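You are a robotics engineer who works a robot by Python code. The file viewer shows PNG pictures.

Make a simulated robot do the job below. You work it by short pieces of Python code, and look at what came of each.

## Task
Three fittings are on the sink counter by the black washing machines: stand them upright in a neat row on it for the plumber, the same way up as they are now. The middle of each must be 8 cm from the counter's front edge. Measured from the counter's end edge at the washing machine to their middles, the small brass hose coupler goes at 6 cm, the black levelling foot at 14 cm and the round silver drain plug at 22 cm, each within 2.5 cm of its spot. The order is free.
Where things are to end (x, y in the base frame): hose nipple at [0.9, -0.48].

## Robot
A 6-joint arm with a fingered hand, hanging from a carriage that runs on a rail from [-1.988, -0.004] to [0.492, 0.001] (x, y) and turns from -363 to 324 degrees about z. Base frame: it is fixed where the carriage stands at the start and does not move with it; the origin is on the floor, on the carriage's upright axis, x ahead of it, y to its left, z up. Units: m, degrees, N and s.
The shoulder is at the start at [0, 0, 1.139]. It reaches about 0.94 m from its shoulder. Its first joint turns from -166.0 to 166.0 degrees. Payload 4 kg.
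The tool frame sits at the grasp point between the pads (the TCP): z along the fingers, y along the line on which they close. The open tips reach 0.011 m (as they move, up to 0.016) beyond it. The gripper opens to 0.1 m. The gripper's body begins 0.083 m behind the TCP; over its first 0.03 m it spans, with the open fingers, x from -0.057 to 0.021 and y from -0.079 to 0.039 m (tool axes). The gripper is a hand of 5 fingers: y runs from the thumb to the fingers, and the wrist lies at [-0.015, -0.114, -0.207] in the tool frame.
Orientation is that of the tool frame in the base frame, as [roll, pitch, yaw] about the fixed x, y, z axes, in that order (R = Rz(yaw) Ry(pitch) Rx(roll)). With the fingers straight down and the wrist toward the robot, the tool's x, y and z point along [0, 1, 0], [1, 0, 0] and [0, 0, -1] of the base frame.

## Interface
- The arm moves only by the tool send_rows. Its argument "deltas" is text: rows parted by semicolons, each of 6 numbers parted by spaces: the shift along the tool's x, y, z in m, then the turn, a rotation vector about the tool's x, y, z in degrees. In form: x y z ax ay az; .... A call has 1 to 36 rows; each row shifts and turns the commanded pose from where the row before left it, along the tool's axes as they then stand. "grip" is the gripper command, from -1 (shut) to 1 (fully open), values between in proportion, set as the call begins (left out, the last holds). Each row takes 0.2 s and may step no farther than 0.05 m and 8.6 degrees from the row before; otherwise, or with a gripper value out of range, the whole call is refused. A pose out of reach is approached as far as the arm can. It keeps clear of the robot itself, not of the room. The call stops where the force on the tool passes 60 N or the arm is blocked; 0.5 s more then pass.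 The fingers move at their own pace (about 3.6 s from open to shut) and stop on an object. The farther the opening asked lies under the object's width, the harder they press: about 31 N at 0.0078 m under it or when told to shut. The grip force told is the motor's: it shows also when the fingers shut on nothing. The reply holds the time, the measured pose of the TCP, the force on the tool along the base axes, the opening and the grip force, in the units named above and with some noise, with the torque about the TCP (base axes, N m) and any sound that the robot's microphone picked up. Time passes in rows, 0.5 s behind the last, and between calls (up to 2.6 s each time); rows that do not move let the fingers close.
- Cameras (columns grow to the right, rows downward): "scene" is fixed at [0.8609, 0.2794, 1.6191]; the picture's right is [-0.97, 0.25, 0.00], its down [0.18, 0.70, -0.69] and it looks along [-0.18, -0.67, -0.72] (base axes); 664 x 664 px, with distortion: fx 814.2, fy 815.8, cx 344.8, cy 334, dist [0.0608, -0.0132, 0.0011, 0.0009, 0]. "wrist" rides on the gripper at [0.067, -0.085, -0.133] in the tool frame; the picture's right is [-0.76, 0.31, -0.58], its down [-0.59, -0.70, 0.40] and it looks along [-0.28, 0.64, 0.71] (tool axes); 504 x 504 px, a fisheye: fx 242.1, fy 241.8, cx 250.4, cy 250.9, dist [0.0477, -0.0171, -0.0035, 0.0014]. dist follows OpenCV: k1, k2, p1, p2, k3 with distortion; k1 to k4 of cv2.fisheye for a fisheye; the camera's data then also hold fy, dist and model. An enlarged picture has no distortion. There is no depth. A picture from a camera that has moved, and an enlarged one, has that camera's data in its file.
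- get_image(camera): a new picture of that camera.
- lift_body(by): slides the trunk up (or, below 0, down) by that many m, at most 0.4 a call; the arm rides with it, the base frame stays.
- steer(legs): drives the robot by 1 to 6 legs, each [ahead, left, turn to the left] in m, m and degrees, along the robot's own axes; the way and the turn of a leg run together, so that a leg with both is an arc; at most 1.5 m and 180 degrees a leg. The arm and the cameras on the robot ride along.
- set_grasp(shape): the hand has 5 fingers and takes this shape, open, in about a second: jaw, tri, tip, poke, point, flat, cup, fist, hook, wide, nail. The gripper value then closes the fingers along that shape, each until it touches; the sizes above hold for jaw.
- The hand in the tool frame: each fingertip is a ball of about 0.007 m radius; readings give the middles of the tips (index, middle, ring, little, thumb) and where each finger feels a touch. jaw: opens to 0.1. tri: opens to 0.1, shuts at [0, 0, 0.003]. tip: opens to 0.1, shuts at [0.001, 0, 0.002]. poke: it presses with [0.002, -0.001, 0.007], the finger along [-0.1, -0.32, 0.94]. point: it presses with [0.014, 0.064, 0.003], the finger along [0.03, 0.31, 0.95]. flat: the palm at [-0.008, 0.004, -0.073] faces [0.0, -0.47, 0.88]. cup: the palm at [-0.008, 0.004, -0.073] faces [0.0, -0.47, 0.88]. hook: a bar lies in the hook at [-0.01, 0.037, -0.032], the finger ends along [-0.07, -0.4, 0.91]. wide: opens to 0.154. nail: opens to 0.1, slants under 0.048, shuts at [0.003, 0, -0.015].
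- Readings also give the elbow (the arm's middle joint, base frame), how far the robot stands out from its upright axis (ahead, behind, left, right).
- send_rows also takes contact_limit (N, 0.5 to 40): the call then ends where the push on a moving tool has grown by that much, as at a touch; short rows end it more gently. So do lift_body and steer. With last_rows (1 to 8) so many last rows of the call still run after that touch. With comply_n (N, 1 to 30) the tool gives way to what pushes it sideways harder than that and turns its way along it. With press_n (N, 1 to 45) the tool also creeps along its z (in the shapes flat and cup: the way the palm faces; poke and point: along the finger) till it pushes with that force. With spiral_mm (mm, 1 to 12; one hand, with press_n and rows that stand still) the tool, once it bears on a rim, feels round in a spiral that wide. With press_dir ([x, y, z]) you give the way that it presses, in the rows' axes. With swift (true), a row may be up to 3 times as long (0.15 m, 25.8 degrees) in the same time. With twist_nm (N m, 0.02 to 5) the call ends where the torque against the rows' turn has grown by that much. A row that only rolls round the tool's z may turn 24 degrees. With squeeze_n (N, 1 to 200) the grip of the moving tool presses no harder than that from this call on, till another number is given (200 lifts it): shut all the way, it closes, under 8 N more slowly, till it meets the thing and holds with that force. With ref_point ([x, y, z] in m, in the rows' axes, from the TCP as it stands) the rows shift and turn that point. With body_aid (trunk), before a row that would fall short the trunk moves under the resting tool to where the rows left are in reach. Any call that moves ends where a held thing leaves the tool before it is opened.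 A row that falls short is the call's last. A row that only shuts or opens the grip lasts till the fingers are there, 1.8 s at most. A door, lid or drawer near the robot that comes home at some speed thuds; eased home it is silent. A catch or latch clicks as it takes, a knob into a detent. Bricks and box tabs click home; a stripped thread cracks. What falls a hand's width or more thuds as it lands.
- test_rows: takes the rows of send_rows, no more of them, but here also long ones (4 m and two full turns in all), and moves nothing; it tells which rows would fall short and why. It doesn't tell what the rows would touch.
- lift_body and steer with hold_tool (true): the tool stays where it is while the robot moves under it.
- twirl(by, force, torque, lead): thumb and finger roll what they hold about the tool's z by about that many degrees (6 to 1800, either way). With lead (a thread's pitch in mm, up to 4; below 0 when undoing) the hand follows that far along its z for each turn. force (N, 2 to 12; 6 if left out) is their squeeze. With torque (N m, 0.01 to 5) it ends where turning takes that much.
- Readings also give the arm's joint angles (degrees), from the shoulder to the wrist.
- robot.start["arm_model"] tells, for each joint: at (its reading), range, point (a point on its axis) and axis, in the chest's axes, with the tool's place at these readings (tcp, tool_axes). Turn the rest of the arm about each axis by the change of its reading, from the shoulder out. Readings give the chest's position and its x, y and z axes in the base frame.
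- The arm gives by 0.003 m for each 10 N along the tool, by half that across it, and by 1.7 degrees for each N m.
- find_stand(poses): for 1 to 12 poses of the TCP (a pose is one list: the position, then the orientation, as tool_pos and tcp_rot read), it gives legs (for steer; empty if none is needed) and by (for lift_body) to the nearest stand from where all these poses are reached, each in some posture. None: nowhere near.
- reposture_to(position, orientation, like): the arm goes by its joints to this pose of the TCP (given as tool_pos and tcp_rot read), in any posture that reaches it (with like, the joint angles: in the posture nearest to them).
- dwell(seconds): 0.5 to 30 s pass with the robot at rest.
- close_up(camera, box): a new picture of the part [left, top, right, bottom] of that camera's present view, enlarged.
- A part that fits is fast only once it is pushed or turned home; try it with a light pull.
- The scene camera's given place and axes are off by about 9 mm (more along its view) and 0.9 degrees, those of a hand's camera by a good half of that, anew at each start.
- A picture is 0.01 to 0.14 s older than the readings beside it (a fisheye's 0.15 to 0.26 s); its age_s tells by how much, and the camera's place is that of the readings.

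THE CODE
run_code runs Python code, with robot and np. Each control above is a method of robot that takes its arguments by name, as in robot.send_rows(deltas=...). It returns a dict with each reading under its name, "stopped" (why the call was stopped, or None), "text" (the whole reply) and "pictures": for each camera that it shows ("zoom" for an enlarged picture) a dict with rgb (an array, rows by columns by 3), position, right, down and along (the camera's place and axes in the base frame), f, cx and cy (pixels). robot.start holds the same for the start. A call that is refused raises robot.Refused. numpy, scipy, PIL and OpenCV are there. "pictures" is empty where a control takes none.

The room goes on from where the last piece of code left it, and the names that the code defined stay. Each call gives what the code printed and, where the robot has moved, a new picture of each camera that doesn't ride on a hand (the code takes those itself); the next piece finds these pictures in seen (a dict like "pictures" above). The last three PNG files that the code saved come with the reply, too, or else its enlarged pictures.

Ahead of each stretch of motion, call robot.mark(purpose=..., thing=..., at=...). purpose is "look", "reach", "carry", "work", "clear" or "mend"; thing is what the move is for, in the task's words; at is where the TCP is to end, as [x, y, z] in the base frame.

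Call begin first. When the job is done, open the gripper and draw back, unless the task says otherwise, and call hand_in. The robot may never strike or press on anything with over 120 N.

Request:
begin()

```text
The code runs in /workdir/runs/start0.
time: 0.0
tool_pos: [0.6569, 0.0906, 1.1022]
tcp_rot: [179.8, 0.1, 89.8]
contact_force: [0.5, 0.8, -0.9]
wrist_torque: [-0.03, 0.01, -0.01]
gripper_width: 0.0996
grip_force: 0.2
shape: jaw
fingertips: [[0.0059, 0.0551, 0.0], [-0.0109, 0.0569, 0.0034], [-0.0283, 0.0577, -0.0007], [-0.0431, 0.0523, -0.0204], [-0.0007, -0.0583, 0.0026]]
joint angles: [-6.6, 69.0, 0.0, 82.8, -9.6, -115.2, 14.0]
elbow: [0.3587, 0.0405, 1.0382]
trunk travel left (down, up): [-0.411, 0.189]
robot x, y, heading: [0.0039, 0.0032, 0.2]
stands out: [0.728, 0.094, 0.176, 0.121]
chest position: [0.0006, -0.0003, 1.1388]
chest axes: [[1.0, 0.0, 0.0], [0.0, 1.0, 0.0], [0.0, 0.0, 1.0]]
at 0 s; pictures: scene
```

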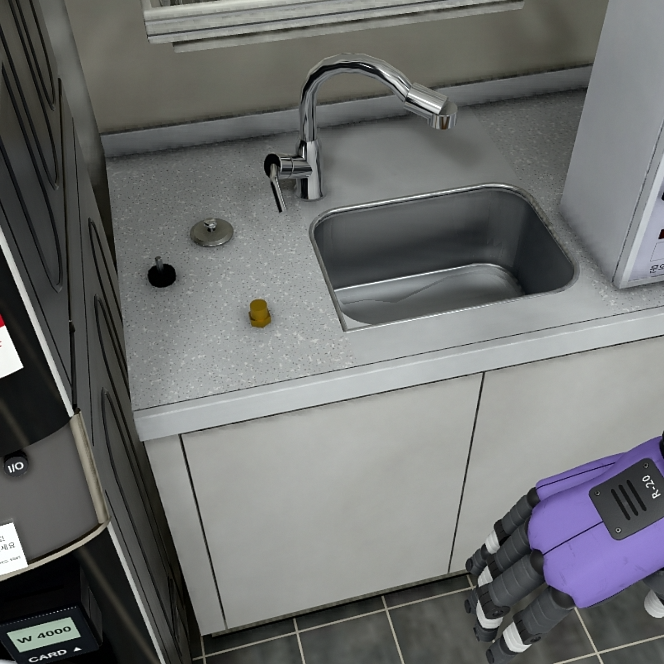

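```python
import json
s=robot.start
print({k:v for k,v in s.items() if k not in('pictures',)})
for k,p in s['pictures'].items(): print(k,{a:b for a,b in p.items() if a!='rgb'})
from PIL import Image
z=robot.close_up(camera='scene',box=[110,190,330,410])
print({a:b for a,b in z['pictures']['zoom'].items() if a!='rgb'}, z['pictures']['zoom']['rgb'].shape)
Image.fromarray(z['pictures']['zoom']['rgb']).save('z1.png')
w=robot.get_image(camera='wrist')
print(w['text'])
print({a:b for a,b in w['pictures']['wrist'].items() if a!='rgb'})
Image.fromarray(w['pictures']['wrist']['rgb']).save('w0.png')
```

```text
{'stopped': None, 'text': 'time: 0.0\ntool_pos: [0.6569, 0.0906, 1.1022]\ntcp_rot: [179.8, 0.1, 89.8]\ncontact_force: [0.5, 0.8, -0.9]\nwrist_torque: [-0.03, 0.01, -0.01]\ngripper_width: 0.0996\ngrip_force: 0.2\nshape: jaw\nfingertips: [[0.0059, 0.0551, 0.0], [-0.0109, 0.0569, 0.0034], [-0.0283, 0.0577, -0.0007], [-0.0431, 0.0523, -0.0204], [-0.0007, -0.0583, 0.0026]]\njoint angles: [-6.6, 69.0, 0.0, 82.8, -9.6, -115.2, 14.0]\nelbow: [0.3587, 0.0405, 1.0382]\ntrunk travel left (down, up): [-0.411, 0.189]\nrobot x, y, heading: [0.0039, 0.0032, 0.2]\nstands out: [0.728, 0.094, 0.176, 0.121]\nchest position: [0.0006, -0.0003, 1.1388]\nchest axes: [[1.0, 0.0, 0.0], [0.0, 1.0, 0.0], [0.0, 0.0, 1.0]]', 'time': 0.0, 'tool_pos': [0.6569, 0.0906, 1.1022], 'tcp_rot': [179.8, 0.1, 89.8], 'contact_force': [0.5, 0.8, -0.9], 'wrist_torque': [-0.03, 0.01, -0.01], 'gripper_width': 0.0996, 'grip_force': 0.2, 'shape': 'jaw', 'fingertips': [[0.0059, 0.0551, 0.0], [-0.0109, 0.0569, 0.0034], [-0.0283, 0.0577, -0.0007], [-0.0431, 0.0523, -0.0204], [-0.0007, -0.0583, 0.0026]], 'joint angles': [-6.6, 69.0, 0.0, 82.8, -9.6, -115.2, 14.0], 'elbow': [0.3587, 0.0405, 1.0382], 'trunk travel left (down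, up)': [-0.411, 0.189], 'robot x, y, heading': [0.0039, 0.0032, 0.2], 'stands out': [0.728, 0.094, 0.176, 0.121], 'chest position': [0.0006, -0.0003, 1.1388], 'chest axes': [[1.0, 0.0, 0.0], [0.0, 1.0, 0.0], [0.0, 0.0, 1.0]], 'arm_model': {'at': [-6.64, 68.97, 0.0, 82.78, -9.59, -115.17, 14.03], 'range': [[-164.0, 164.0], [-66.0, 124.0], [0.0, 0.0], [2.0, 147.0], [-84.0, 84.0], [-115.0, 115.0], [-172.0, 172.0]], 'point': [[0.0, 0.0, 0.1028], [0.0, 0.0, 0.0], [0.1032, 0.012, -0.0399], [0.3575, 0.0416, -0.0982], [0.5077, 0.0591, 0.1041], [0.5424, 0.0762, 0.1719], [0.5846, 0.0762, 0.1161]], 'axis': [[0.0, 0.0, -1.0], [0.1156, -0.9933, 0.0], [0.0, 0.0, 0.0], [0.1156, -0.9933, 0.0], [0.875, 0.1018, -0.4733], [0.1923, -0.9703, 0.1468], [0.603, -0.0012, -0.7977]], 'slides': [False, False, False, False, False, False, False], 'tcp': [0.6569, 0.091, -0.0348], 'tool_axes': [[0.0011, 1.0, -0.0006], [1.0, -0.0011, 0.0015], [0.0015, -0.0006, -1.0]]}}
scene {'position': array([0.8609, 0.2794, 1.6191]), 'right': array([-0.967 ,  0.2548,  0.    ]), 'down': array([ 0.1847,  0.701 , -0.6888]), 'along': array([-0.1755, -0.6661, -0.7249]), 'f': 814.2, 'cx': 344.8, 'cy': 334.0, 'fy': 815.8, 'dist': array([ 0.0608, -0.0132,  0.0011,  0.0009,  0.    ]), 'model': 'radial', 'age_s': 0.051}
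wrist {'position': array([0.5727, 0.1587, 1.2384]), 'right': array([ 0.304 , -0.758 ,  0.5771]), 'down': array([-0.703 , -0.5873, -0.401 ]), 'along': array([ 0.6429, -0.2838, -0.7114]), 'f': 242.1, 'cx': 250.4, 'cy': 250.9, 'fy': 241.8, 'dist': array([ 0.0477, -0.0171, -0.0035,  0.0014]), 'model': 'fisheye', 'age_s': 0.2}
{'position': array([0.8609, 0.2794, 1.6191]), 'right': array([-0.967 ,  0.2548,  0.    ]), 'down': array([ 0.1847,  0.701 , -0.6888]), 'along': array([-0.1755, -0.6661, -0.7249]), 'f': 2465.3, 'cx': 708.3, 'cy': 434.5, 'age_s': 0.051} (664, 664, 3)
taken
{'position': array([0.5727, 0.1587, 1.2384]), 'right': array([ 0.304 , -0.758 ,  0.5771]), 'down': array([-0.703 , -0.5873, -0.401 ]), 'along': array([ 0.6429, -0.2838, -0.7114]), 'f': 242.1, 'cx': 250.4, 'cy': 250.9, 'fy': 241.8, 'dist': array([ 0.0477, -0.0171, -0.0035,  0.0014]), 'model': 'fisheye', 'age_s': 0.2}
at 0 s; pictures: z1.png, w0.png
```

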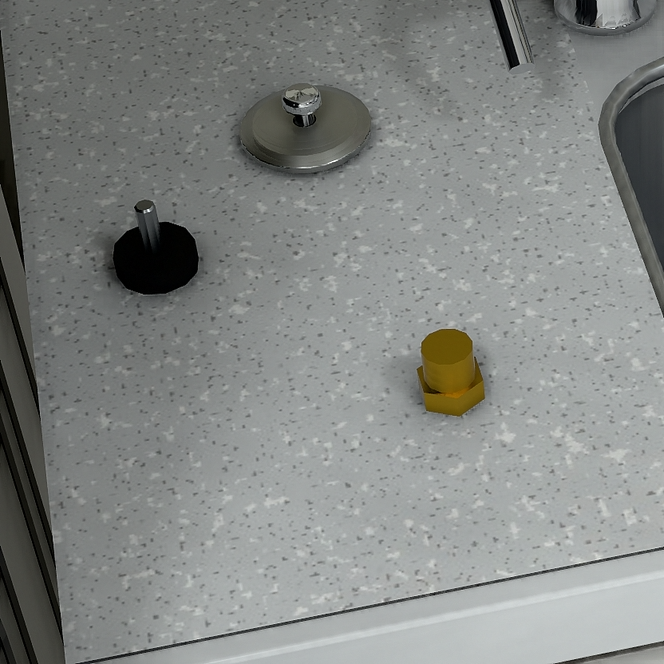

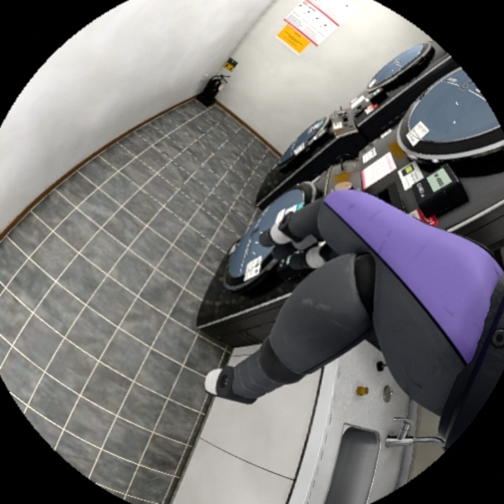

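```python
import cv2
from scipy.spatial.transform import Rotation as Rot
def camR(p): return np.array([p['right'],p['down'],p['along']]).T
def ray(p,u,v):
    K=np.array([[p['f'],0,p['cx']],[0,p.get('fy',p['f']),p['cy']],[0,0,1.]])
    pt=np.array([[[u,v]]],float)
    m=p.get('model')
    if m=='fisheye': n=cv2.fisheye.undistortPoints(pt,K,np.array(p['dist'],float))[0,0]
    elif m=='radial': n=cv2.undistortPoints(pt,K,np.array(p['dist'],float))[0,0]
    else: n=np.array([(u-p['cx'])/p['f'],(v-p['cy'])/p['f']])
    d=camR(p)@np.array([n[0],n[1],1.]); return np.array(p['position'],float),d/np.linalg.norm(d)
def proj(p,X):
    X=np.atleast_2d(np.array(X,float)); c=(X-p['position'])@camR(p)
    K=np.array([[p['f'],0,p['cx']],[0,p.get('fy',p['f']),p['cy']],[0,0,1.]])
    m=p.get('model')
    if m=='fisheye': return cv2.fisheye.projectPoints(c[None],np.zeros(3),np.zeros(3),K,np.array(p['dist'],float))[0][0]
    return cv2.projectPoints(c,np.zeros(3),np.zeros(3),K,np.array(p['dist'],float) if m=='radial' else None)[0][:,0]
def onz(p,u,v,z):
    o,d=ray(p,u,v); return o+d*(z-o[2])/d[2]
def tri(rays):
    A=np.zeros((3,3));b=np.zeros(3)
    for o,d in rays:
        M=np.eye(3)-np.outer(d,d);A+=M;b+=M@o
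    X=np.linalg.solve(A,b)
    return X,[np.linalg.norm(np.cross(X-o,d)) for o,d in rays]
def zoom(cam,box,name):
    p=robot.close_up(camera=cam,box=box)['pictures']['zoom']; Image.fromarray(p['rgb']).save(name); return p
np.set_printoptions(precision=4,suppress=True)
S0=s['pictures']['scene']; Z1=z['pictures']['zoom']; W0=w['pictures']['wrist']
ZW0=zoom('wrist',[315,335,425,445],'zw0.png')
print({a:b for a,b in ZW0.items() if a!='rgb'},ZW0['rgb'].shape)
Z2=zoom('scene',[90,280,290,480],'z2.png')
for zz in (0.8,0.85,0.9,0.95):
    print(zz,onz(S0,133,411,zz),onz(S0,660,310,zz),onz(S0,106,160,zz),onz(Z1,451,390,zz))
```

```text
{'position': array([0.5727, 0.1587, 1.2384]), 'right': array([ 0.304 , -0.758 ,  0.5771]), 'down': array([-0.703 , -0.5873, -0.401 ]), 'along': array([ 0.6429, -0.2838, -0.7114]), 'f': 545.5, 'cx': -142.0, 'cy': -201.2, 'age_s': 0.2} (504, 504, 3)
0.8 [ 0.9567 -0.4118  0.8   ] [ 0.2197 -0.4051  0.8   ] [ 0.956  -0.9785  0.8   ] [ 0.7713 -0.5315  0.8   ]
0.85 [ 0.9509 -0.3696  0.85  ] [ 0.2588 -0.3634  0.85  ] [ 0.9502 -0.9017  0.85  ] [ 0.7768 -0.482   0.85  ]
0.9 [ 0.945  -0.3274  0.9   ] [ 0.298  -0.3216  0.9   ] [ 0.9444 -0.825   0.9   ] [ 0.7823 -0.4325  0.9   ]
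0.95 [ 0.9392 -0.2852  0.95  ] [ 0.3371 -0.2798  0.95  ] [ 0.9386 -0.7482  0.95  ] [ 0.7877 -0.383   0.95  ]
at 0 s; pictures: zw0.png, z2.png
```

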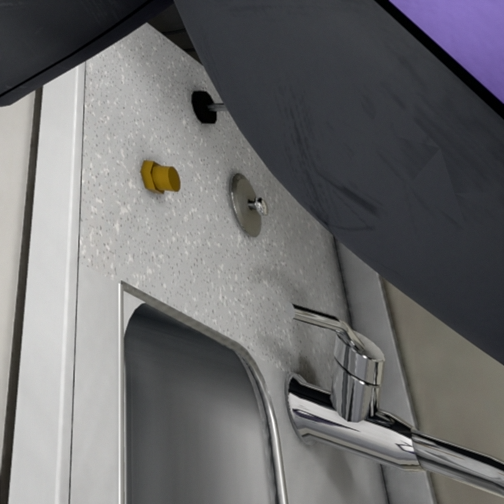

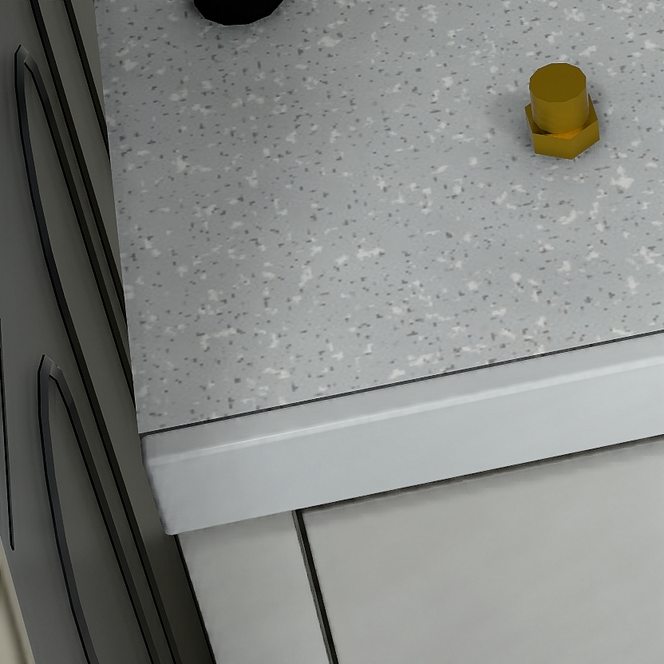

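```python
print('coupler top',tri([ray(Z1,447,346),ray(ZW0,174,179)]))
print('plug knob',tri([ray(Z1,301,94),ray(ZW0,264,206)]))
print('plug disc',tri([ray(Z1,305,128),ray(ZW0,245,205)]))
print('foot',tri([ray(Z1,155,252),ray(ZW0,208,107)]))
print('sink corner',tri([ray(S0,344,331),ray(ZW0,121,283)]))
Zc=zoom('scene',[225,280,295,350],'zc.png')
Zf=zoom('scene',[127,237,197,307],'zf.png')
Zp=zoom('scene',[177,197,247,267],'zp.png')
```

```text
coupler top (array([ 0.7712, -0.5187,  0.8435]), [np.float64(0.0022075085769088115), np.float64(0.002207508576908934)])
plug knob (array([ 0.8087, -0.7175,  0.841 ]), [np.float64(0.0018317388215558612), np.float64(0.0018317388215561036)])
plug disc (array([ 0.8088, -0.7215,  0.8165]), [np.float64(0.002336830157653957), np.float64(0.0023368301576537163)])
foot (array([ 0.8921, -0.6346,  0.8274]), [np.float64(0.0026631506121576436), np.float64(0.0026631506121578886)])
sink corner (array([ 0.6633, -0.4706,  0.8119]), [np.float64(0.0023774709520765023), np.float64(0.0023774709520765513)])
at 0 s; pictures: zc.png, zf.png, zp.png
```

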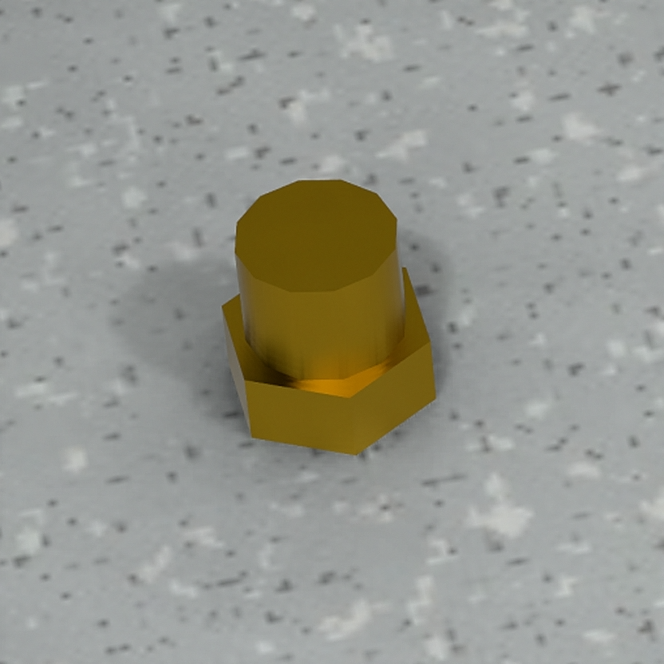

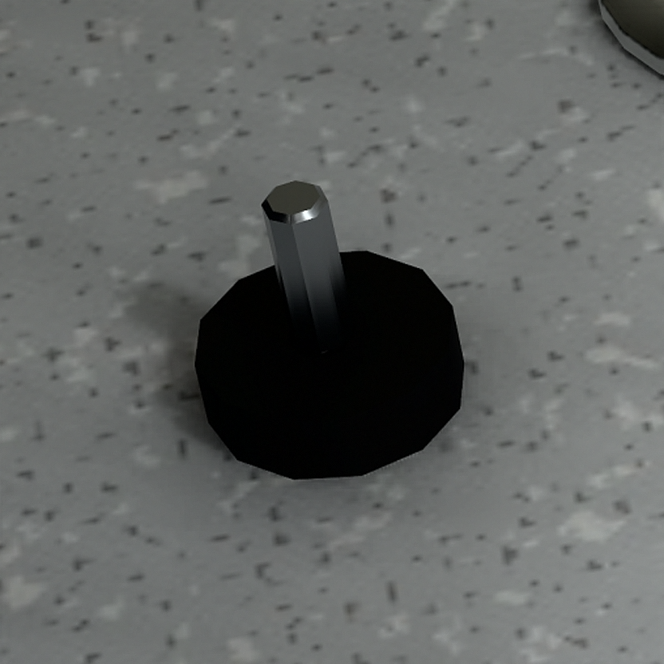

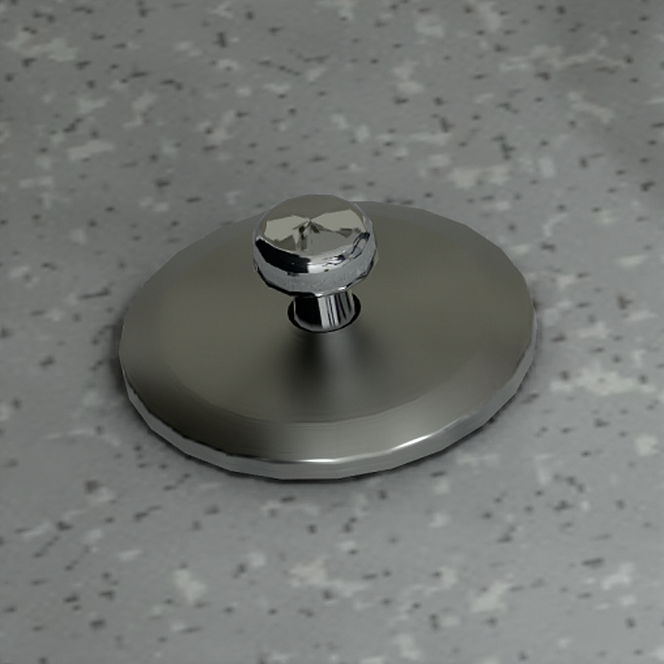

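```python
H=0.811
def height(p,base,u,v):
    o,d=ray(p,u,v); t=((base[:2]-o[:2])@d[:2])/(d[:2]@d[:2]); return o+t*d
# coupler
b=[onz(Zc,*q,H) for q in [(252,437),(357,455),(437,399)]]
print('hex bottom',b,np.linalg.norm(b[0]-b[1]),np.linalg.norm(b[2]-b[1]))
c=b[0]+b[2]-b[1]; print('centre',c,'hex top',height(Zc,b[1],352,397),'top',height(Zc,c,316,235))
t=height(Zc,c,316,235); print('diam',np.linalg.norm(onz(Zc,235,240,t[2])-onz(Zc,398,230,t[2])))
# foot
l,r,f=onz(Zf,195,370,H+.003),onz(Zf,465,375,H+.003),onz(Zf,335,479,H)
print('foot',l,r,f,np.linalg.norm(l-r)); R=np.linalg.norm(l-r)/2
dirv=f[:2]-S0['position'][:2];dirv/=np.linalg.norm(dirv); cf=f.copy();cf[:2]+=R*dirv;print('foot c',cf,'top',height(Zf,cf,295,196),'stem base',height(Zf,cf,320,335), 'back', height(Zf,np.r_[cf[:2]+R*dirv,H],325,250))
print('stem d',np.linalg.norm(onz(Zf,262,207,.85)-onz(Zf,329,200,.85)))
# plug
l,r,f=onz(Zp,119,360,H+.003),onz(Zp,537,325,H+.003),onz(Zp,335,479,H)
R=np.linalg.norm(l-r)/2;print('plug',l,r,f,2*R)
dirv=f[:2]-S0['position'][:2];dirv/=np.linalg.norm(dirv); cp=f.copy();cp[:2]+=R*dirv;print('plug c',cp,'top',height(Zp,cp,311,222),'stem base',height(Zp,cp,324,310))
print('knob d',np.linalg.norm(onz(Zp,252,250,.83)-onz(Zp,377,240,.83)))
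print('corner',onz(Z2,141,436,H),onz(Z2,664,331,H),onz(Z2,150,466,H),onz(Z2,664,360,H),'end edge',onz(Z2,93,0,H))
print('faucet',onz(S0,311,195,H),'handle',tri([ray(Z1,521,66),ray(ZW0,295,312)]))
print('box',onz(S0,616,289,H),onz(S0,559,210,H))
Z3=zoom('scene',[0,0,332,332],'z3.png')
Z4=zoom('scene',[0,332,332,664],'z4.png')
Z5=zoom('wrist',[170,130,420,380],'z5.png')
```

```text
hex bottom [array([ 0.7859, -0.5105,  0.811 ]), array([ 0.7718, -0.503 ,  0.811 ]), array([ 0.7584, -0.5112,  0.811 ])] 0.015932607107906005 0.015738095826065324
centre [ 0.7725 -0.5187  0.811 ] hex top [ 0.7717 -0.503   0.823 ] top [ 0.7726 -0.5187  0.841 ]
diam 0.02333719825314876
foot [ 0.9144 -0.6464  0.814 ] [ 0.8745 -0.6347  0.814 ] [ 0.8964 -0.6197  0.811 ] 0.04161419952238226
foot c [ 0.8972 -0.6405  0.811 ] top [ 0.8939 -0.6406  0.8496] stem base [ 0.8947 -0.6406  0.8218] back [ 0.892  -0.6615  0.8205]
stem d 0.009920192636182318
plug [ 0.8434 -0.7242  0.814 ] [ 0.7765 -0.7158  0.814 ] [ 0.8138 -0.6895  0.811 ] 0.06744757741078782
plug c [ 0.8121 -0.7232  0.811 ] top [ 0.8097 -0.723   0.8364] stem base [ 0.8098 -0.723   0.8183]
knob d 0.020035626155610938
corner [ 0.9561 -0.4018  0.811 ] [ 0.7545 -0.4023  0.811 ] [ 0.954  -0.3866  0.811 ] [ 0.7576 -0.388   0.811 ] end edge [ 0.9566 -0.6521  0.811 ]
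faucet [ 0.6391 -0.7791  0.811 ] handle (array([ 0.7037, -0.6661,  0.8779]), [np.float64(0.003274197500265312), np.float64(0.003274197500265346)])
box [ 0.2665 -0.4502  0.811 ] [ 0.2668 -0.6391  0.811 ]
at 0 s; pictures: z3.png, z4.png, z5.png
```

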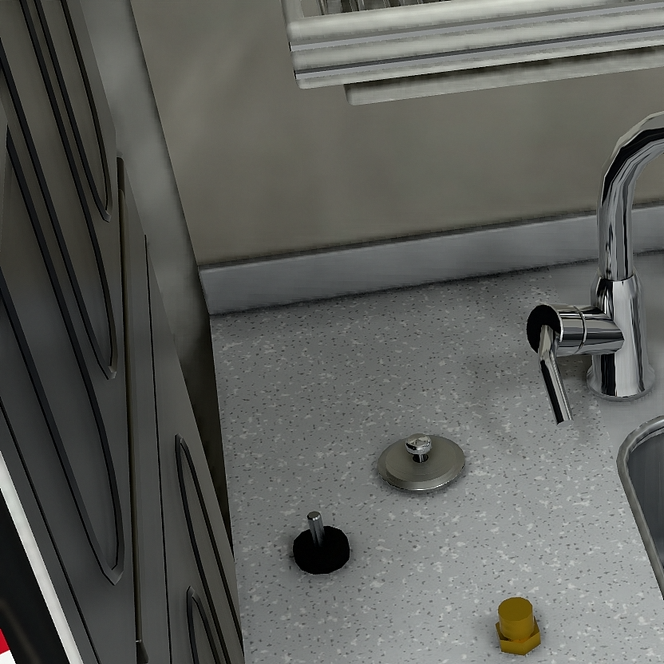

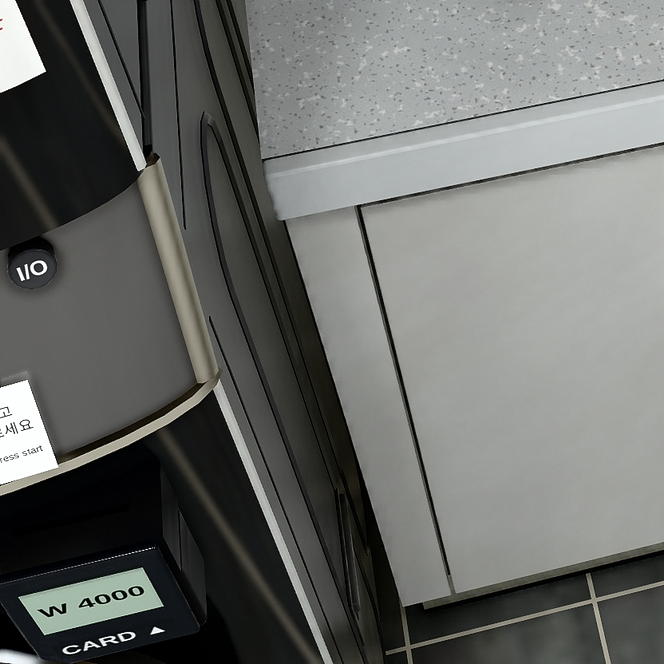

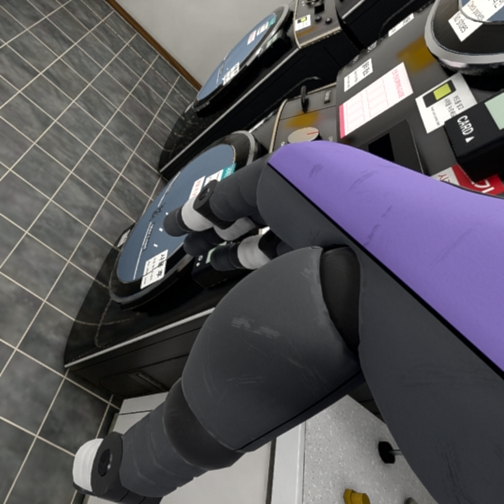

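```python
def vline(r1,r2):
    (o1,d1),(o2,d2)=r1,r2
    t=np.linalg.solve(np.array([d1[:2],-d2[:2]]).T,(o2-o1)[:2]); return o1+t[0]*d1,o2+t[1]*d2
for a in [(218,385),(300,530),(380,660),(140,165),(60,20)]:
    print(a,vline(ray(Z4,*a),ray(Z5,66,365)),vline(ray(Z4,*a),ray(Z5,210,312))[0])
def Rtool(az,tilt=0):
    a=np.radians(az); y=np.array([np.cos(a),np.sin(a),0]); zz=np.array([0,0,-1.]); x=np.cross(y,zz)
    return np.array([x,y,zz]).T@Rot.from_euler('x',-tilt,degrees=True).as_matrix()
def eul(R): return Rot.from_matrix(R).as_euler('xyz',degrees=True)
def pose(p,az,tilt=0): return [float(v) for v in list(p)+list(eul(Rtool(az,tilt)))]
P=[pose([0.772,-0.519,0.835],-60),pose([0.9,-0.48,0.835],-55),pose([0.895,-0.64,0.84],-58),pose([0.82,-0.48,0.84],-58),pose([0.81,-0.723,0.832],-65),pose([0.81,-0.723,0.90],-65),pose([0.74,-0.48,0.832],-62),pose([0.74,-0.48,0.95],-62)]
r=robot.find_stand(poses=P); print(r)
ZW1=zoom('wrist',[340,384,460,504],'zw1.png')
```

```text
(218, 385) (array([ 0.9839, -0.2113,  0.8676]), array([ 0.9839, -0.2113,  0.067 ])) [ 0.9872 -0.2244  0.8475]
(300, 530) (array([ 0.9677, -0.1967,  0.7243]), array([ 0.9677, -0.1967,  0.1132])) [ 0.9704 -0.2089  0.7013]
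(380, 660) (array([ 0.945 , -0.1763,  0.5719]), array([ 0.945 , -0.1763,  0.1777])) [ 0.9471 -0.1873  0.5466]
(140, 165) (array([ 0.9789, -0.2068,  1.0555]), array([ 0.9789, -0.2068,  0.0811])) [ 0.9821 -0.2197  1.0406]
(60, 20) (array([ 0.9896, -0.2164,  1.1405]), array([ 0.9896, -0.2164,  0.0506])) [ 0.9931 -0.2299  1.1275]
{'stopped': None, 'text': 'legs: None\nby: None', 'legs': None, 'by': None, 'pictures': {}}
at 0 s; pictures: scene, zw1.png
```

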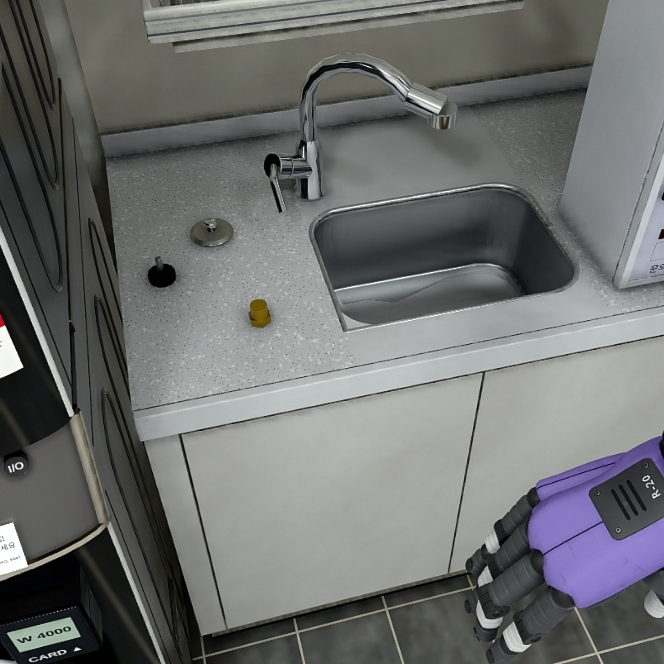

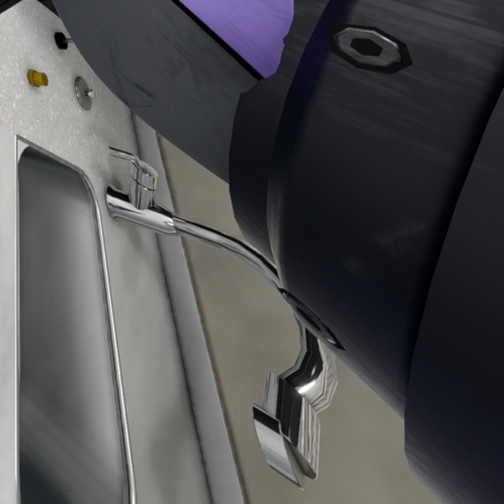

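```python
from scipy.optimize import least_squares
AM=s['arm_model']; at=np.array(AM['at']); PT=np.array(AM['point']); AX=np.array(AM['axis']); RG=np.array(AM['range'])
idx=[0,1,3,4,5,6]
def fk(q):
    R=np.eye(3);t=np.zeros(3);pts=[]
    for k,i in enumerate(idx):
        pts.append(R@PT[i]+t)
        Ri=Rot.from_rotvec(AX[i]/np.linalg.norm(AX[i])*np.radians(q[k]-at[i])).as_matrix()
        t=t+R@(PT[i]-Ri@PT[i]); R=R@Ri
    return R@np.array(AM['tcp'])+t,R@np.array(AM['tool_axes']).T,np.array(pts)
def ik(p,R,chest,head,q0=None):
    Rz=Rot.from_euler('z',head,degrees=True).as_matrix()
    pc=Rz.T@(np.array(p)-chest);Rc=Rz.T@R
    def f(q):
        a,b,_=fk(q); return np.r_[(a-pc),0.2*Rot.from_matrix(b@Rc.T).as_rotvec()]
    if q0 is None: q0=np.array([-np.degrees(np.arctan2(pc[1],pc[0])),50,60,0,-80,0])
    r=least_squares(f,np.clip(q0,RG[idx,0]+.1,RG[idx,1]-.1),bounds=(RG[idx,0],RG[idx,1]),x_scale=50)
    return r.x,np.linalg.norm(r.fun),fk(r.x)[2]@Rz.T+chest
for p in P:
    q,e,pts=ik(p[:3],Rot.from_euler('xyz',p[3:],degrees=True).as_matrix(),np.array([0.488,0,1.139]),-60)
    print(np.round(p,2),np.round(q),round(e,4),pts[2],robot.find_stand(poses=[p])['text'].replace('\n',' '))
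print('spout',tri([ray(S0,444,124),ray(ZW1,268,445)]))
print('valve',tri([ray(S0,273,163),ray(ZW0,357,343)]))
```

```text
[  0.77  -0.52   0.84 180.     0.    30.  ] [  2.  30. 105.   9. -98. -10.] 0.0 [ 0.5912 -0.1942  0.8376] legs: [[0.3729, 0.0008, 0.0]] by: 0.0
[  0.9   -0.48   0.84 180.     0.    35.  ] [ -7.  36.  95. -20. -94.  22.] 0.0 [ 0.6377 -0.1969  0.8597] legs: [[0.4479, 0.0009, 0.0]] by: 0.0
[  0.9   -0.64   0.84 180.     0.    32.  ] [ -1.  55.  57.  -3. -75.   2.] 0.0 [ 0.6556 -0.2802  0.9584] legs: [[0.4887, 0.001, 0.0]] by: -0.1
[  0.82  -0.48   0.84 180.     0.    32.  ] [  -3.   30.  107.   -3. -100.    4.] 0.0 [ 0.6055 -0.1815  0.835 ] legs: [[0.3729, 0.0008, 0.0]] by: -0.1
[  0.81  -0.72   0.83 180.     0.    25.  ] [  8.  64.  38.  -4. -65.   1.] 0.0 [ 0.6194 -0.3237  1.0082] legs: None by: None
[  0.81  -0.72   0.9  180.     0.    25.  ] [  8.  67.  42.  -6. -73.   4.] 0.0 [ 0.6208 -0.3315  1.031 ] legs: None by: None
[  0.74  -0.48   0.83 180.     0.    28.  ] [   4.   24.  115.    4. -102.   -6.] 0.0 [ 0.5707 -0.1663  0.8155] legs: [[0.2979, 0.0006, 0.0]] by: -0.1
[  0.74  -0.48   0.95 180.     0.    28.  ] [   4.   36.  119.    3. -115.   -4.] 0.0137 [ 0.5983 -0.225   0.8626] legs: [[0.2979, 0.0006, 0.0]] by: 0.0
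spout (array([ 0.4718, -0.6454,  0.9996]), [np.float64(0.004154916107587293), np.float64(0.0041549161075870875)])
valve (array([ 0.701 , -0.7585,  0.8965]), [np.float64(0.0007606485717056214), np.float64(0.0007606485717054698)])
at 0 s; pictures: scene
```

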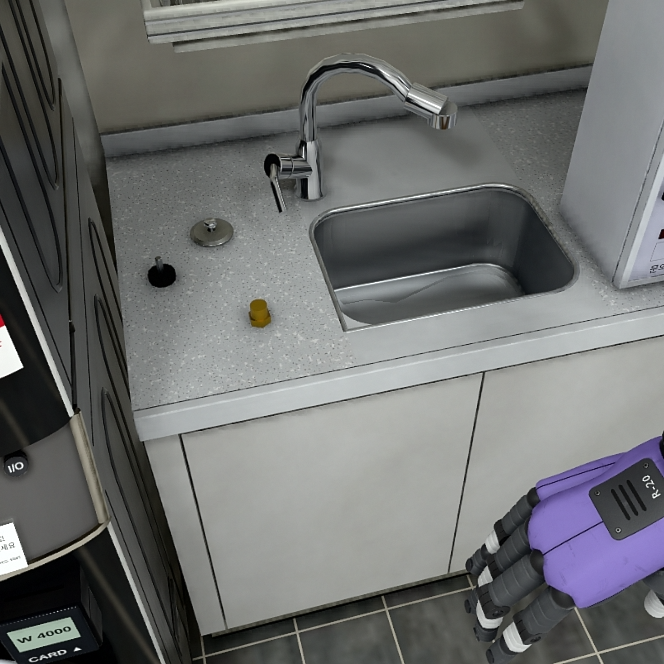

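```python
def show(r,keys=('stopped','time','tool_pos','tcp_rot','contact_force','gripper_width','grip_force','fingertips','joint angles','elbow','robot x, y, heading','chest position')):
    print(r['text'])
robot.mark(purpose='reach',thing='brass hose coupler',at=[0.772,-0.519,0.835])
r=robot.steer(legs=[[0.22,0,-37]]); show(r)
W1=robot.get_image(camera='wrist')['pictures']['wrist']; Image.fromarray(W1['rgb']).save('w1.png')
```

```text
time: 2.2
tool_pos: [0.7807, -0.3218, 1.1046]
tcp_rot: [179.9, 0.0, 52.9]
contact_force: [-0.7, -0.6, 0.0]
wrist_torque: [0.02, 0.03, -0.03]
gripper_width: 0.0996
grip_force: 0.0
shape: jaw
fingertips: [[0.0059, 0.0551, 0.0], [-0.0109, 0.0569, 0.0034], [-0.0283, 0.0577, -0.0007], [-0.0431, 0.0523, -0.0204], [-0.0007, -0.0583, 0.0026]]
joint angles: [-6.6, 69.0, 0.0, 82.8, -9.5, -115.2, 14.0]
elbow: [0.512, -0.1828, 1.0371]
trunk travel left (down, up): [-0.411, 0.189]
robot x, y, heading: [0.2015, 0.0, -37.1]
stands out: [0.728, 0.094, 0.176, 0.121]
chest position: [0.2013, -0.0001, 1.1389]
chest axes: [[0.7981, -0.6025, 0.0], [0.6025, 0.7981, 0.0], [0.0, 0.0, 1.0]]
at 2 s; pictures: scene, w1.png
```

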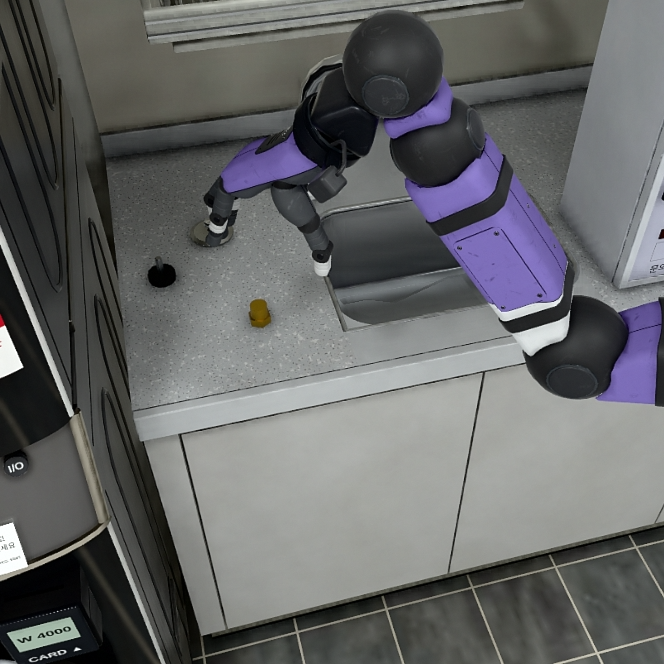

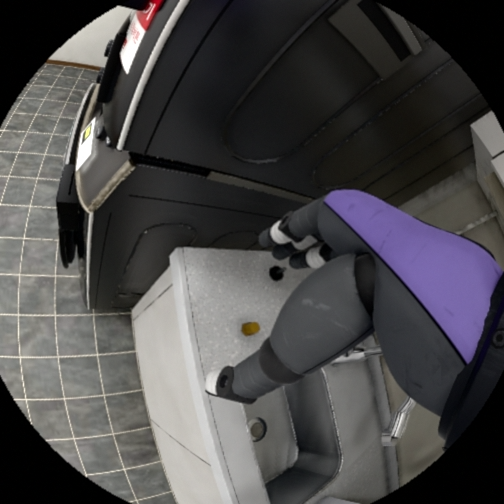

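```python
S1=seen['scene']
ZW2=zoom('wrist',[160,225,300,365],'zw2.png')
ZW3=zoom('wrist',[50,100,190,240],'zw3.png')
ZS1=zoom('scene',[180,140,360,320],'zs1.png')
r1=r
```

```text
at 2 s; pictures: zw2.png, zw3.png, zs1.png
```

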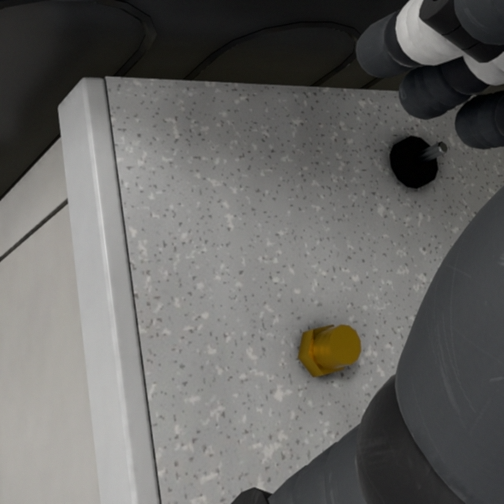

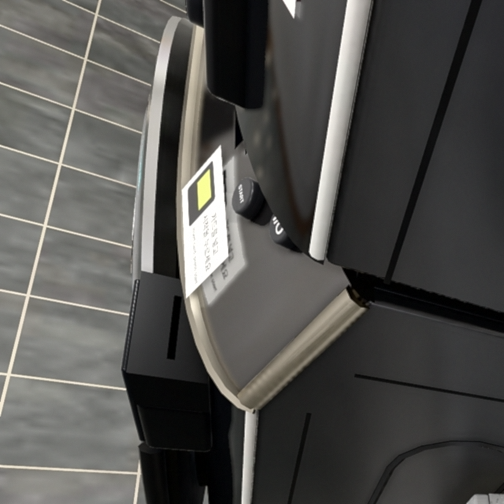

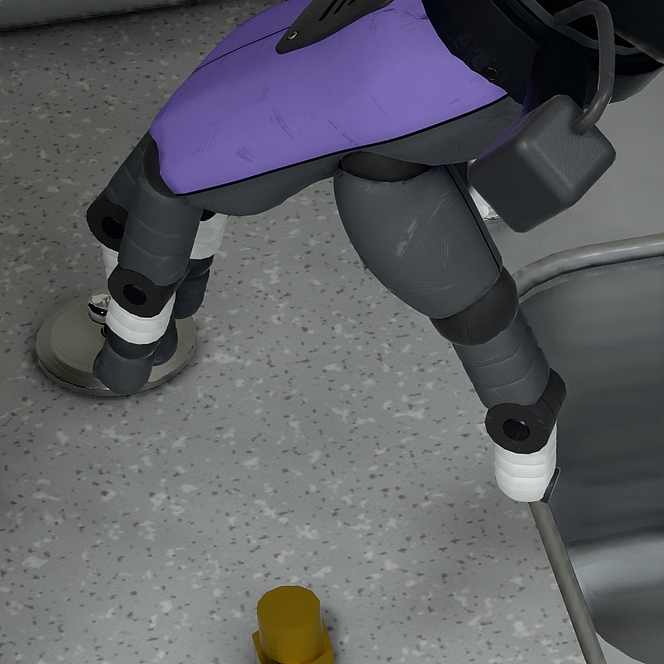

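```python
print('coupler top',tri([ray(Zc,316,235),ray(ZW0,174,179),ray(ZW2,346,345)]), tri([ray(ZW0,174,179),ray(ZW2,346,345)]))
print('foot top',tri([ray(Zf,295,196),ray(ZW2,443,148)]))
print('corner',tri([ray(Z2,141,436),ray(ZW2,105,77)]))
print('washer',tri([ray(Z4,217,381),ray(ZW3,251,410)]),tri([ray(Z4,141,170),ray(ZW3,316,259)]))
def T(r): return np.array(r['tool_pos']),Rot.from_euler('xyz',r['tcp_rot'],degrees=True).as_matrix()
p,R=T(r1); tips=np.array(r1['fingertips'])@R.T+p
print(proj(ZS1,tips)); print(proj(ZW2,tips)); print(proj(W1,tips))
for q in [(105,77),(160,503),(84,78),(133,503),(400,90)]: print(onz(ZW2,*q,H))
```

```text
coupler top (array([ 0.7713, -0.523 ,  0.8412]), [np.float64(0.003345807803989026), np.float64(0.0016321298734646847), np.float64(0.0017963318005226909)]) (array([ 0.7707, -0.5236,  0.8428]), [np.float64(0.00025222531773045644), np.float64(0.0002522253177306309)])
foot top (array([ 0.8945, -0.6482,  0.846 ]), [np.float64(0.002116217313145347), np.float64(0.002116217313145353)])
corner (array([ 0.9579, -0.4095,  0.8036]), [np.float64(0.0014282371028982459), np.float64(0.001428237102898472)])
washer (array([ 0.9859, -0.2188,  0.8608]), [np.float64(0.0006951794202955447), np.float64(0.0006951794202952859)]) (array([ 0.9878, -0.2415,  1.0117]), [np.float64(2.9510572303913797e-06), np.float64(2.951057230620281e-06)])
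[[121.8907 363.4047]
 [147.5276 334.3807]
 [173.7689 284.267 ]
 [209.8092 199.6554]
 [524.306  464.421 ]]
[[377.2491  49.0192]
 [417.7067  87.9116]
 [475.0788 117.6755]
 [567.4149 138.0908]
 [216.9616 531.0122]]
[[265.2238 238.9079]
 [277.6036 250.8423]
 [294.9068 259.8998]
 [321.856  265.8643]
 [218.79   375.7062]]
[ 0.9556 -0.4074  0.811 ]
[ 0.7136 -0.4078  0.811 ]
[ 0.9542 -0.3939  0.811 ]
[ 0.7173 -0.3934  0.811 ]
[ 0.9587 -0.6587  0.811 ]
at 2 s; pictures: none, as the robot has not moved
```

```python
th=-31.0; h=-37.1; dx=0.490-0.2013
m=np.radians(h+th/2); k=np.sinc(np.radians(th/2)/np.pi)
leg=[dx/k*np.cos(m),-dx/k*np.sin(m),th]; print(leg)
r=robot.steer(legs=[[float(v) for v in leg]]); show(r)
r=robot.set_grasp(shape='tri'); show(r)
r2=r
W2=robot.get_image(camera='wrist')['pictures']['wrist']; Image.fromarray(W2['rgb']).save('w2.png')
```

```text
[np.float64(0.1775066133313808), np.float64(0.23216901241317128), -31.0]
time: 4.4
tool_pos: [0.827, -0.5697, 1.1038]
tcp_rot: [179.9, 0.0, 22.7]
contact_force: [-0.1, -0.9, 0.7]
wrist_torque: [0.01, 0.01, 0.02]
gripper_width: 0.0996
grip_force: 0.0
shape: jaw
fingertips: [[0.0059, 0.0551, 0.0], [-0.0109, 0.0569, 0.0034], [-0.0283, 0.0577, -0.0007], [-0.0431, 0.0523, -0.0204], [-0.0007, -0.0583, 0.0026]]
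joint angles: [-6.6, 69.0, 0.0, 82.8, -9.6, -115.2, 14.0]
elbow: [0.6666, -0.3158, 1.0374]
trunk travel left (down, up): [-0.411, 0.189]
robot x, y, heading: [0.4887, 0.0002, -67.1]
stands out: [0.728, 0.094, 0.176, 0.121]
chest position: [0.4881, 0.0017, 1.1393]
chest axes: [[0.3869, -0.9221, 0.0], [0.9221, 0.3869, 0.0], [0.0, 0.0, 1.0]]
time: 5.3
tool_pos: [0.8274, -0.5699, 1.1038]
tcp_rot: [179.9, 0.0, 22.7]
contact_force: [-0.5, 0.2, -0.3]
wrist_torque: [0.0, 0.0, -0.03]
gripper_width: 0.0996
grip_force: 0.0
shape: tri
fingertips: [[0.009, 0.0547, -0.0002], [-0.0092, 0.0562, 0.0046], [-0.0252, -0.0156, -0.0379], [-0.036, -0.0123, -0.0401], [-0.0007, -0.0583, 0.0026]]
joint angles: [-6.6, 69.0, 0.0, 82.8, -9.6, -115.2, 14.1]
elbow: [0.6666, -0.3158, 1.0374]
trunk travel left (down, up): [-0.411, 0.189]
robot x, y, heading: [0.4865, 0.0029, -67.3]
stands out: [0.728, 0.094, 0.176, 0.121]
chest position: [0.4877, 0.0003, 1.1389]
chest axes: [[0.3865, -0.9223, 0.0], [0.9223, 0.3865, 0.0], [0.0, 0.0, 1.0]]
at 5 s; pictures: scene, w2.png
```

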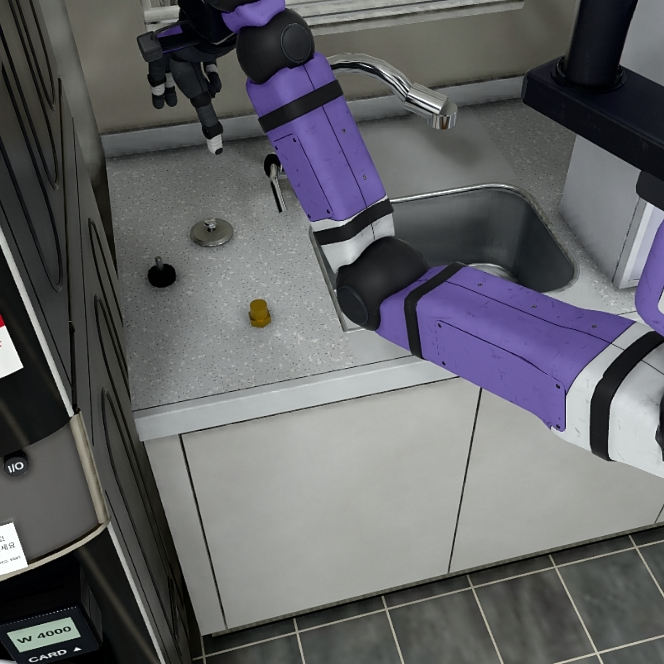

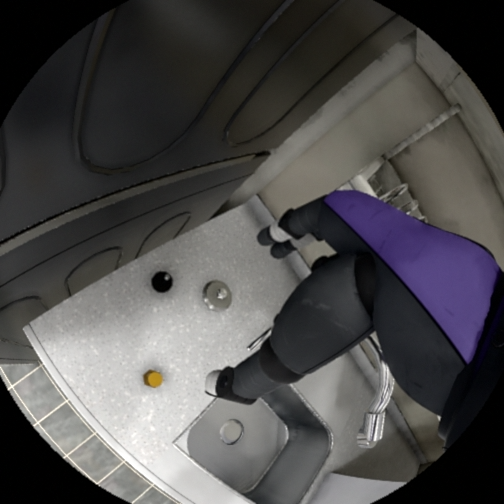

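```python
ZW4=zoom('wrist',[140,240,240,340],'zw4.png')
ZW5=zoom('wrist',[118,344,188,414],'zw5.png')
ZW6=zoom('wrist',[10,295,80,365],'zw6.png')
for Z in (ZW4,ZW5,ZW6): print({a:b for a,b in Z.items() if a!='rgb'})
```

```text
{'position': array([ 0.8554, -0.4666,  1.2364]), 'right': array([-0.58  , -0.5738,  0.5783]), 'down': array([-0.8145,  0.4216, -0.3986]), 'along': array([-0.015 , -0.7022, -0.7119]), 'f': 1085.5, 'cx': 550.7, 'cy': 55.2, 'age_s': 0.186}
{'position': array([ 0.8554, -0.4666,  1.2364]), 'right': array([-0.58  , -0.5738,  0.5783]), 'down': array([-0.8145,  0.4216, -0.3986]), 'along': array([-0.015 , -0.7022, -0.7119]), 'f': 1074.7, 'cx': 782.7, 'cy': -441.6, 'age_s': 0.186}
{'position': array([ 0.8554, -0.4666,  1.2364]), 'right': array([-0.58  , -0.5738,  0.5783]), 'down': array([-0.8145,  0.4216, -0.3986]), 'along': array([-0.015 , -0.7022, -0.7119]), 'f': 626.3, 'cx': 1028.4, 'cy': -60.7, 'age_s': 0.186}
at 5 s; pictures: zw4.png, zw5.png, zw6.png
```

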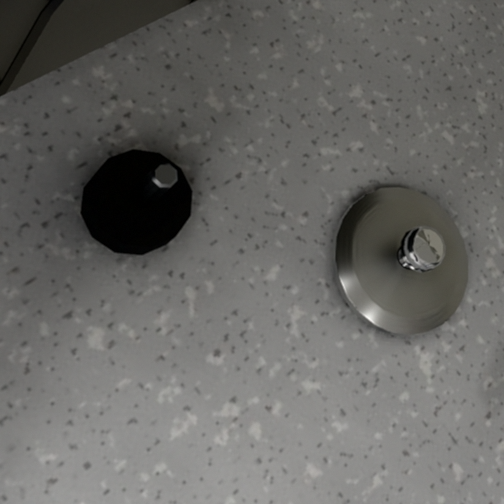

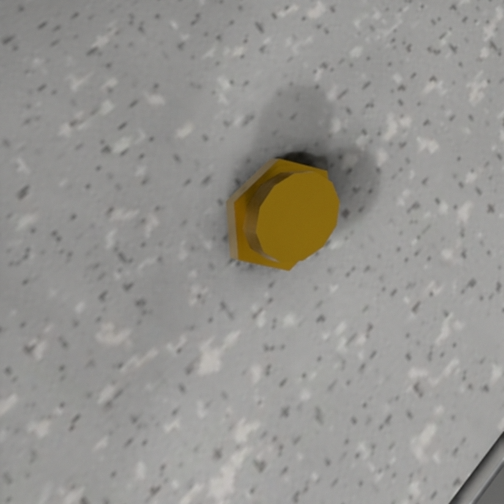

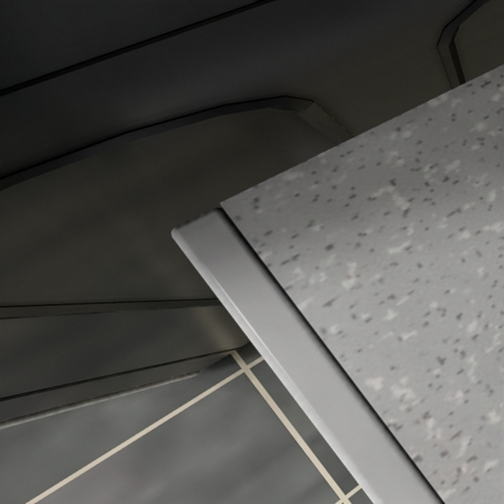

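```python
def corr(p,e):
    q=dict(p); R=camR(p); q['position']=np.array(p['position'])+R@e[:3]; R2=R@Rot.from_rotvec(e[3:]).as_matrix()
    q['right'],q['down'],q['along']=R2.T; return q
# (name, cam, pic, u, v, sigma_rad)
OBS=[('c','s',Zc,316,235),('c','w',ZW0,174,179),('c','w',ZW2,346,345),('c','w',ZW5,298,216),
('f','s',Zf,295,196),('f','w',ZW2,443,148),('f','w',ZW4,166,175),
('p','s',Zp,311,222),('p','w',ZW0,265,206),('p','w',ZW4,428,245),
('k','s',Z2,141,435),('k','w',ZW2,106,77),('k','w',ZW6,221,205),
('sk','s',S0,344,331),('sk','w',ZW0,121,283),('sk','w',W2,172.5,441.5),
('w1','s',Z4,217,381),('w1','w',ZW3,251,410),('w2','s',Z4,141,170),('w2','w',ZW3,316,259)]
p,R=T(r1); tips1=np.array(r1['fingertips'])@R.T+p
KN=[(tips1[0],'s',ZS1,122,366,0.0015),(tips1[0],'w',ZW2,381,51,0.0015)]
def ba(OBS,KN):
    names=sorted({o[0] for o in OBS})
    X0=[tri([ray(o[2],o[3],o[4]) for o in OBS if o[0]==n])[0] for n in names]
    def f(x):
        E={'s':x[:6],'w':x[6:12]};X=dict(zip(names,x[12:].reshape(-1,3)));res=[x[:3]/0.006,x[3:6]/0.009,x[6:9]/0.0035,x[9:12]/0.0055]
        for n,c,p,u,v in OBS:
            o,d=ray(corr(p,E[c]),u,v); L=np.linalg.norm(X[n]-o)
            res.append(np.cross(X[n]-o,d)/(np.hypot(0.0005,0.002*L) if c=='w' else 0.0007))
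        for Xk,c,p,u,v,sg in KN:
            o,d=ray(corr(p,E[c]),u,v); res.append(np.cross(Xk-o,d)/sg)
        return np.concatenate(res)
    r=least_squares(f,np.r_[np.zeros(12),np.ravel(X0)])
    sd=np.sqrt(np.diag(np.linalg.inv(r.jac.T@r.jac)))
    print('cost',2*r.cost,'scene',r.x[:3],np.degrees(r.x[3:6]),'wrist',r.x[6:9],np.degrees(r.x[9:12]))
    for n,a,b in zip(names,r.x[12:].reshape(-1,3),sd[12:].reshape(-1,3)): print(n,a,b)
    return r.x[:6],r.x[6:12],dict(zip(names,r.x[12:].reshape(-1,3)))
ES,EW,X=ba(OBS,KN)
```

```text
cost 6.42387444178906 scene [0.0041 0.0017 0.0002] [ 0.1766 -0.3486 -0.0128] wrist [ 0.0002 -0.0003  0.0025] [ 0.0203 -0.1829  0.1083]
c [ 0.7737 -0.5286  0.8345] [0.0013 0.002  0.0031]
f [ 0.8973 -0.6517  0.8436] [0.0017 0.0028 0.0036]
k [ 0.9591 -0.4102  0.8045] [0.002  0.0024 0.0028]
p [ 0.8127 -0.7362  0.8299] [0.0016 0.0036 0.0045]
sk [ 0.6651 -0.4792  0.8033] [0.0013 0.0018 0.0033]
w1 [ 0.9866 -0.2193  0.8613] [0.0023 0.0024 0.0033]
w2 [ 0.9885 -0.2424  1.0113] [0.002  0.0023 0.0025]
at 5 s; pictures: none, as the robot has not moved
```

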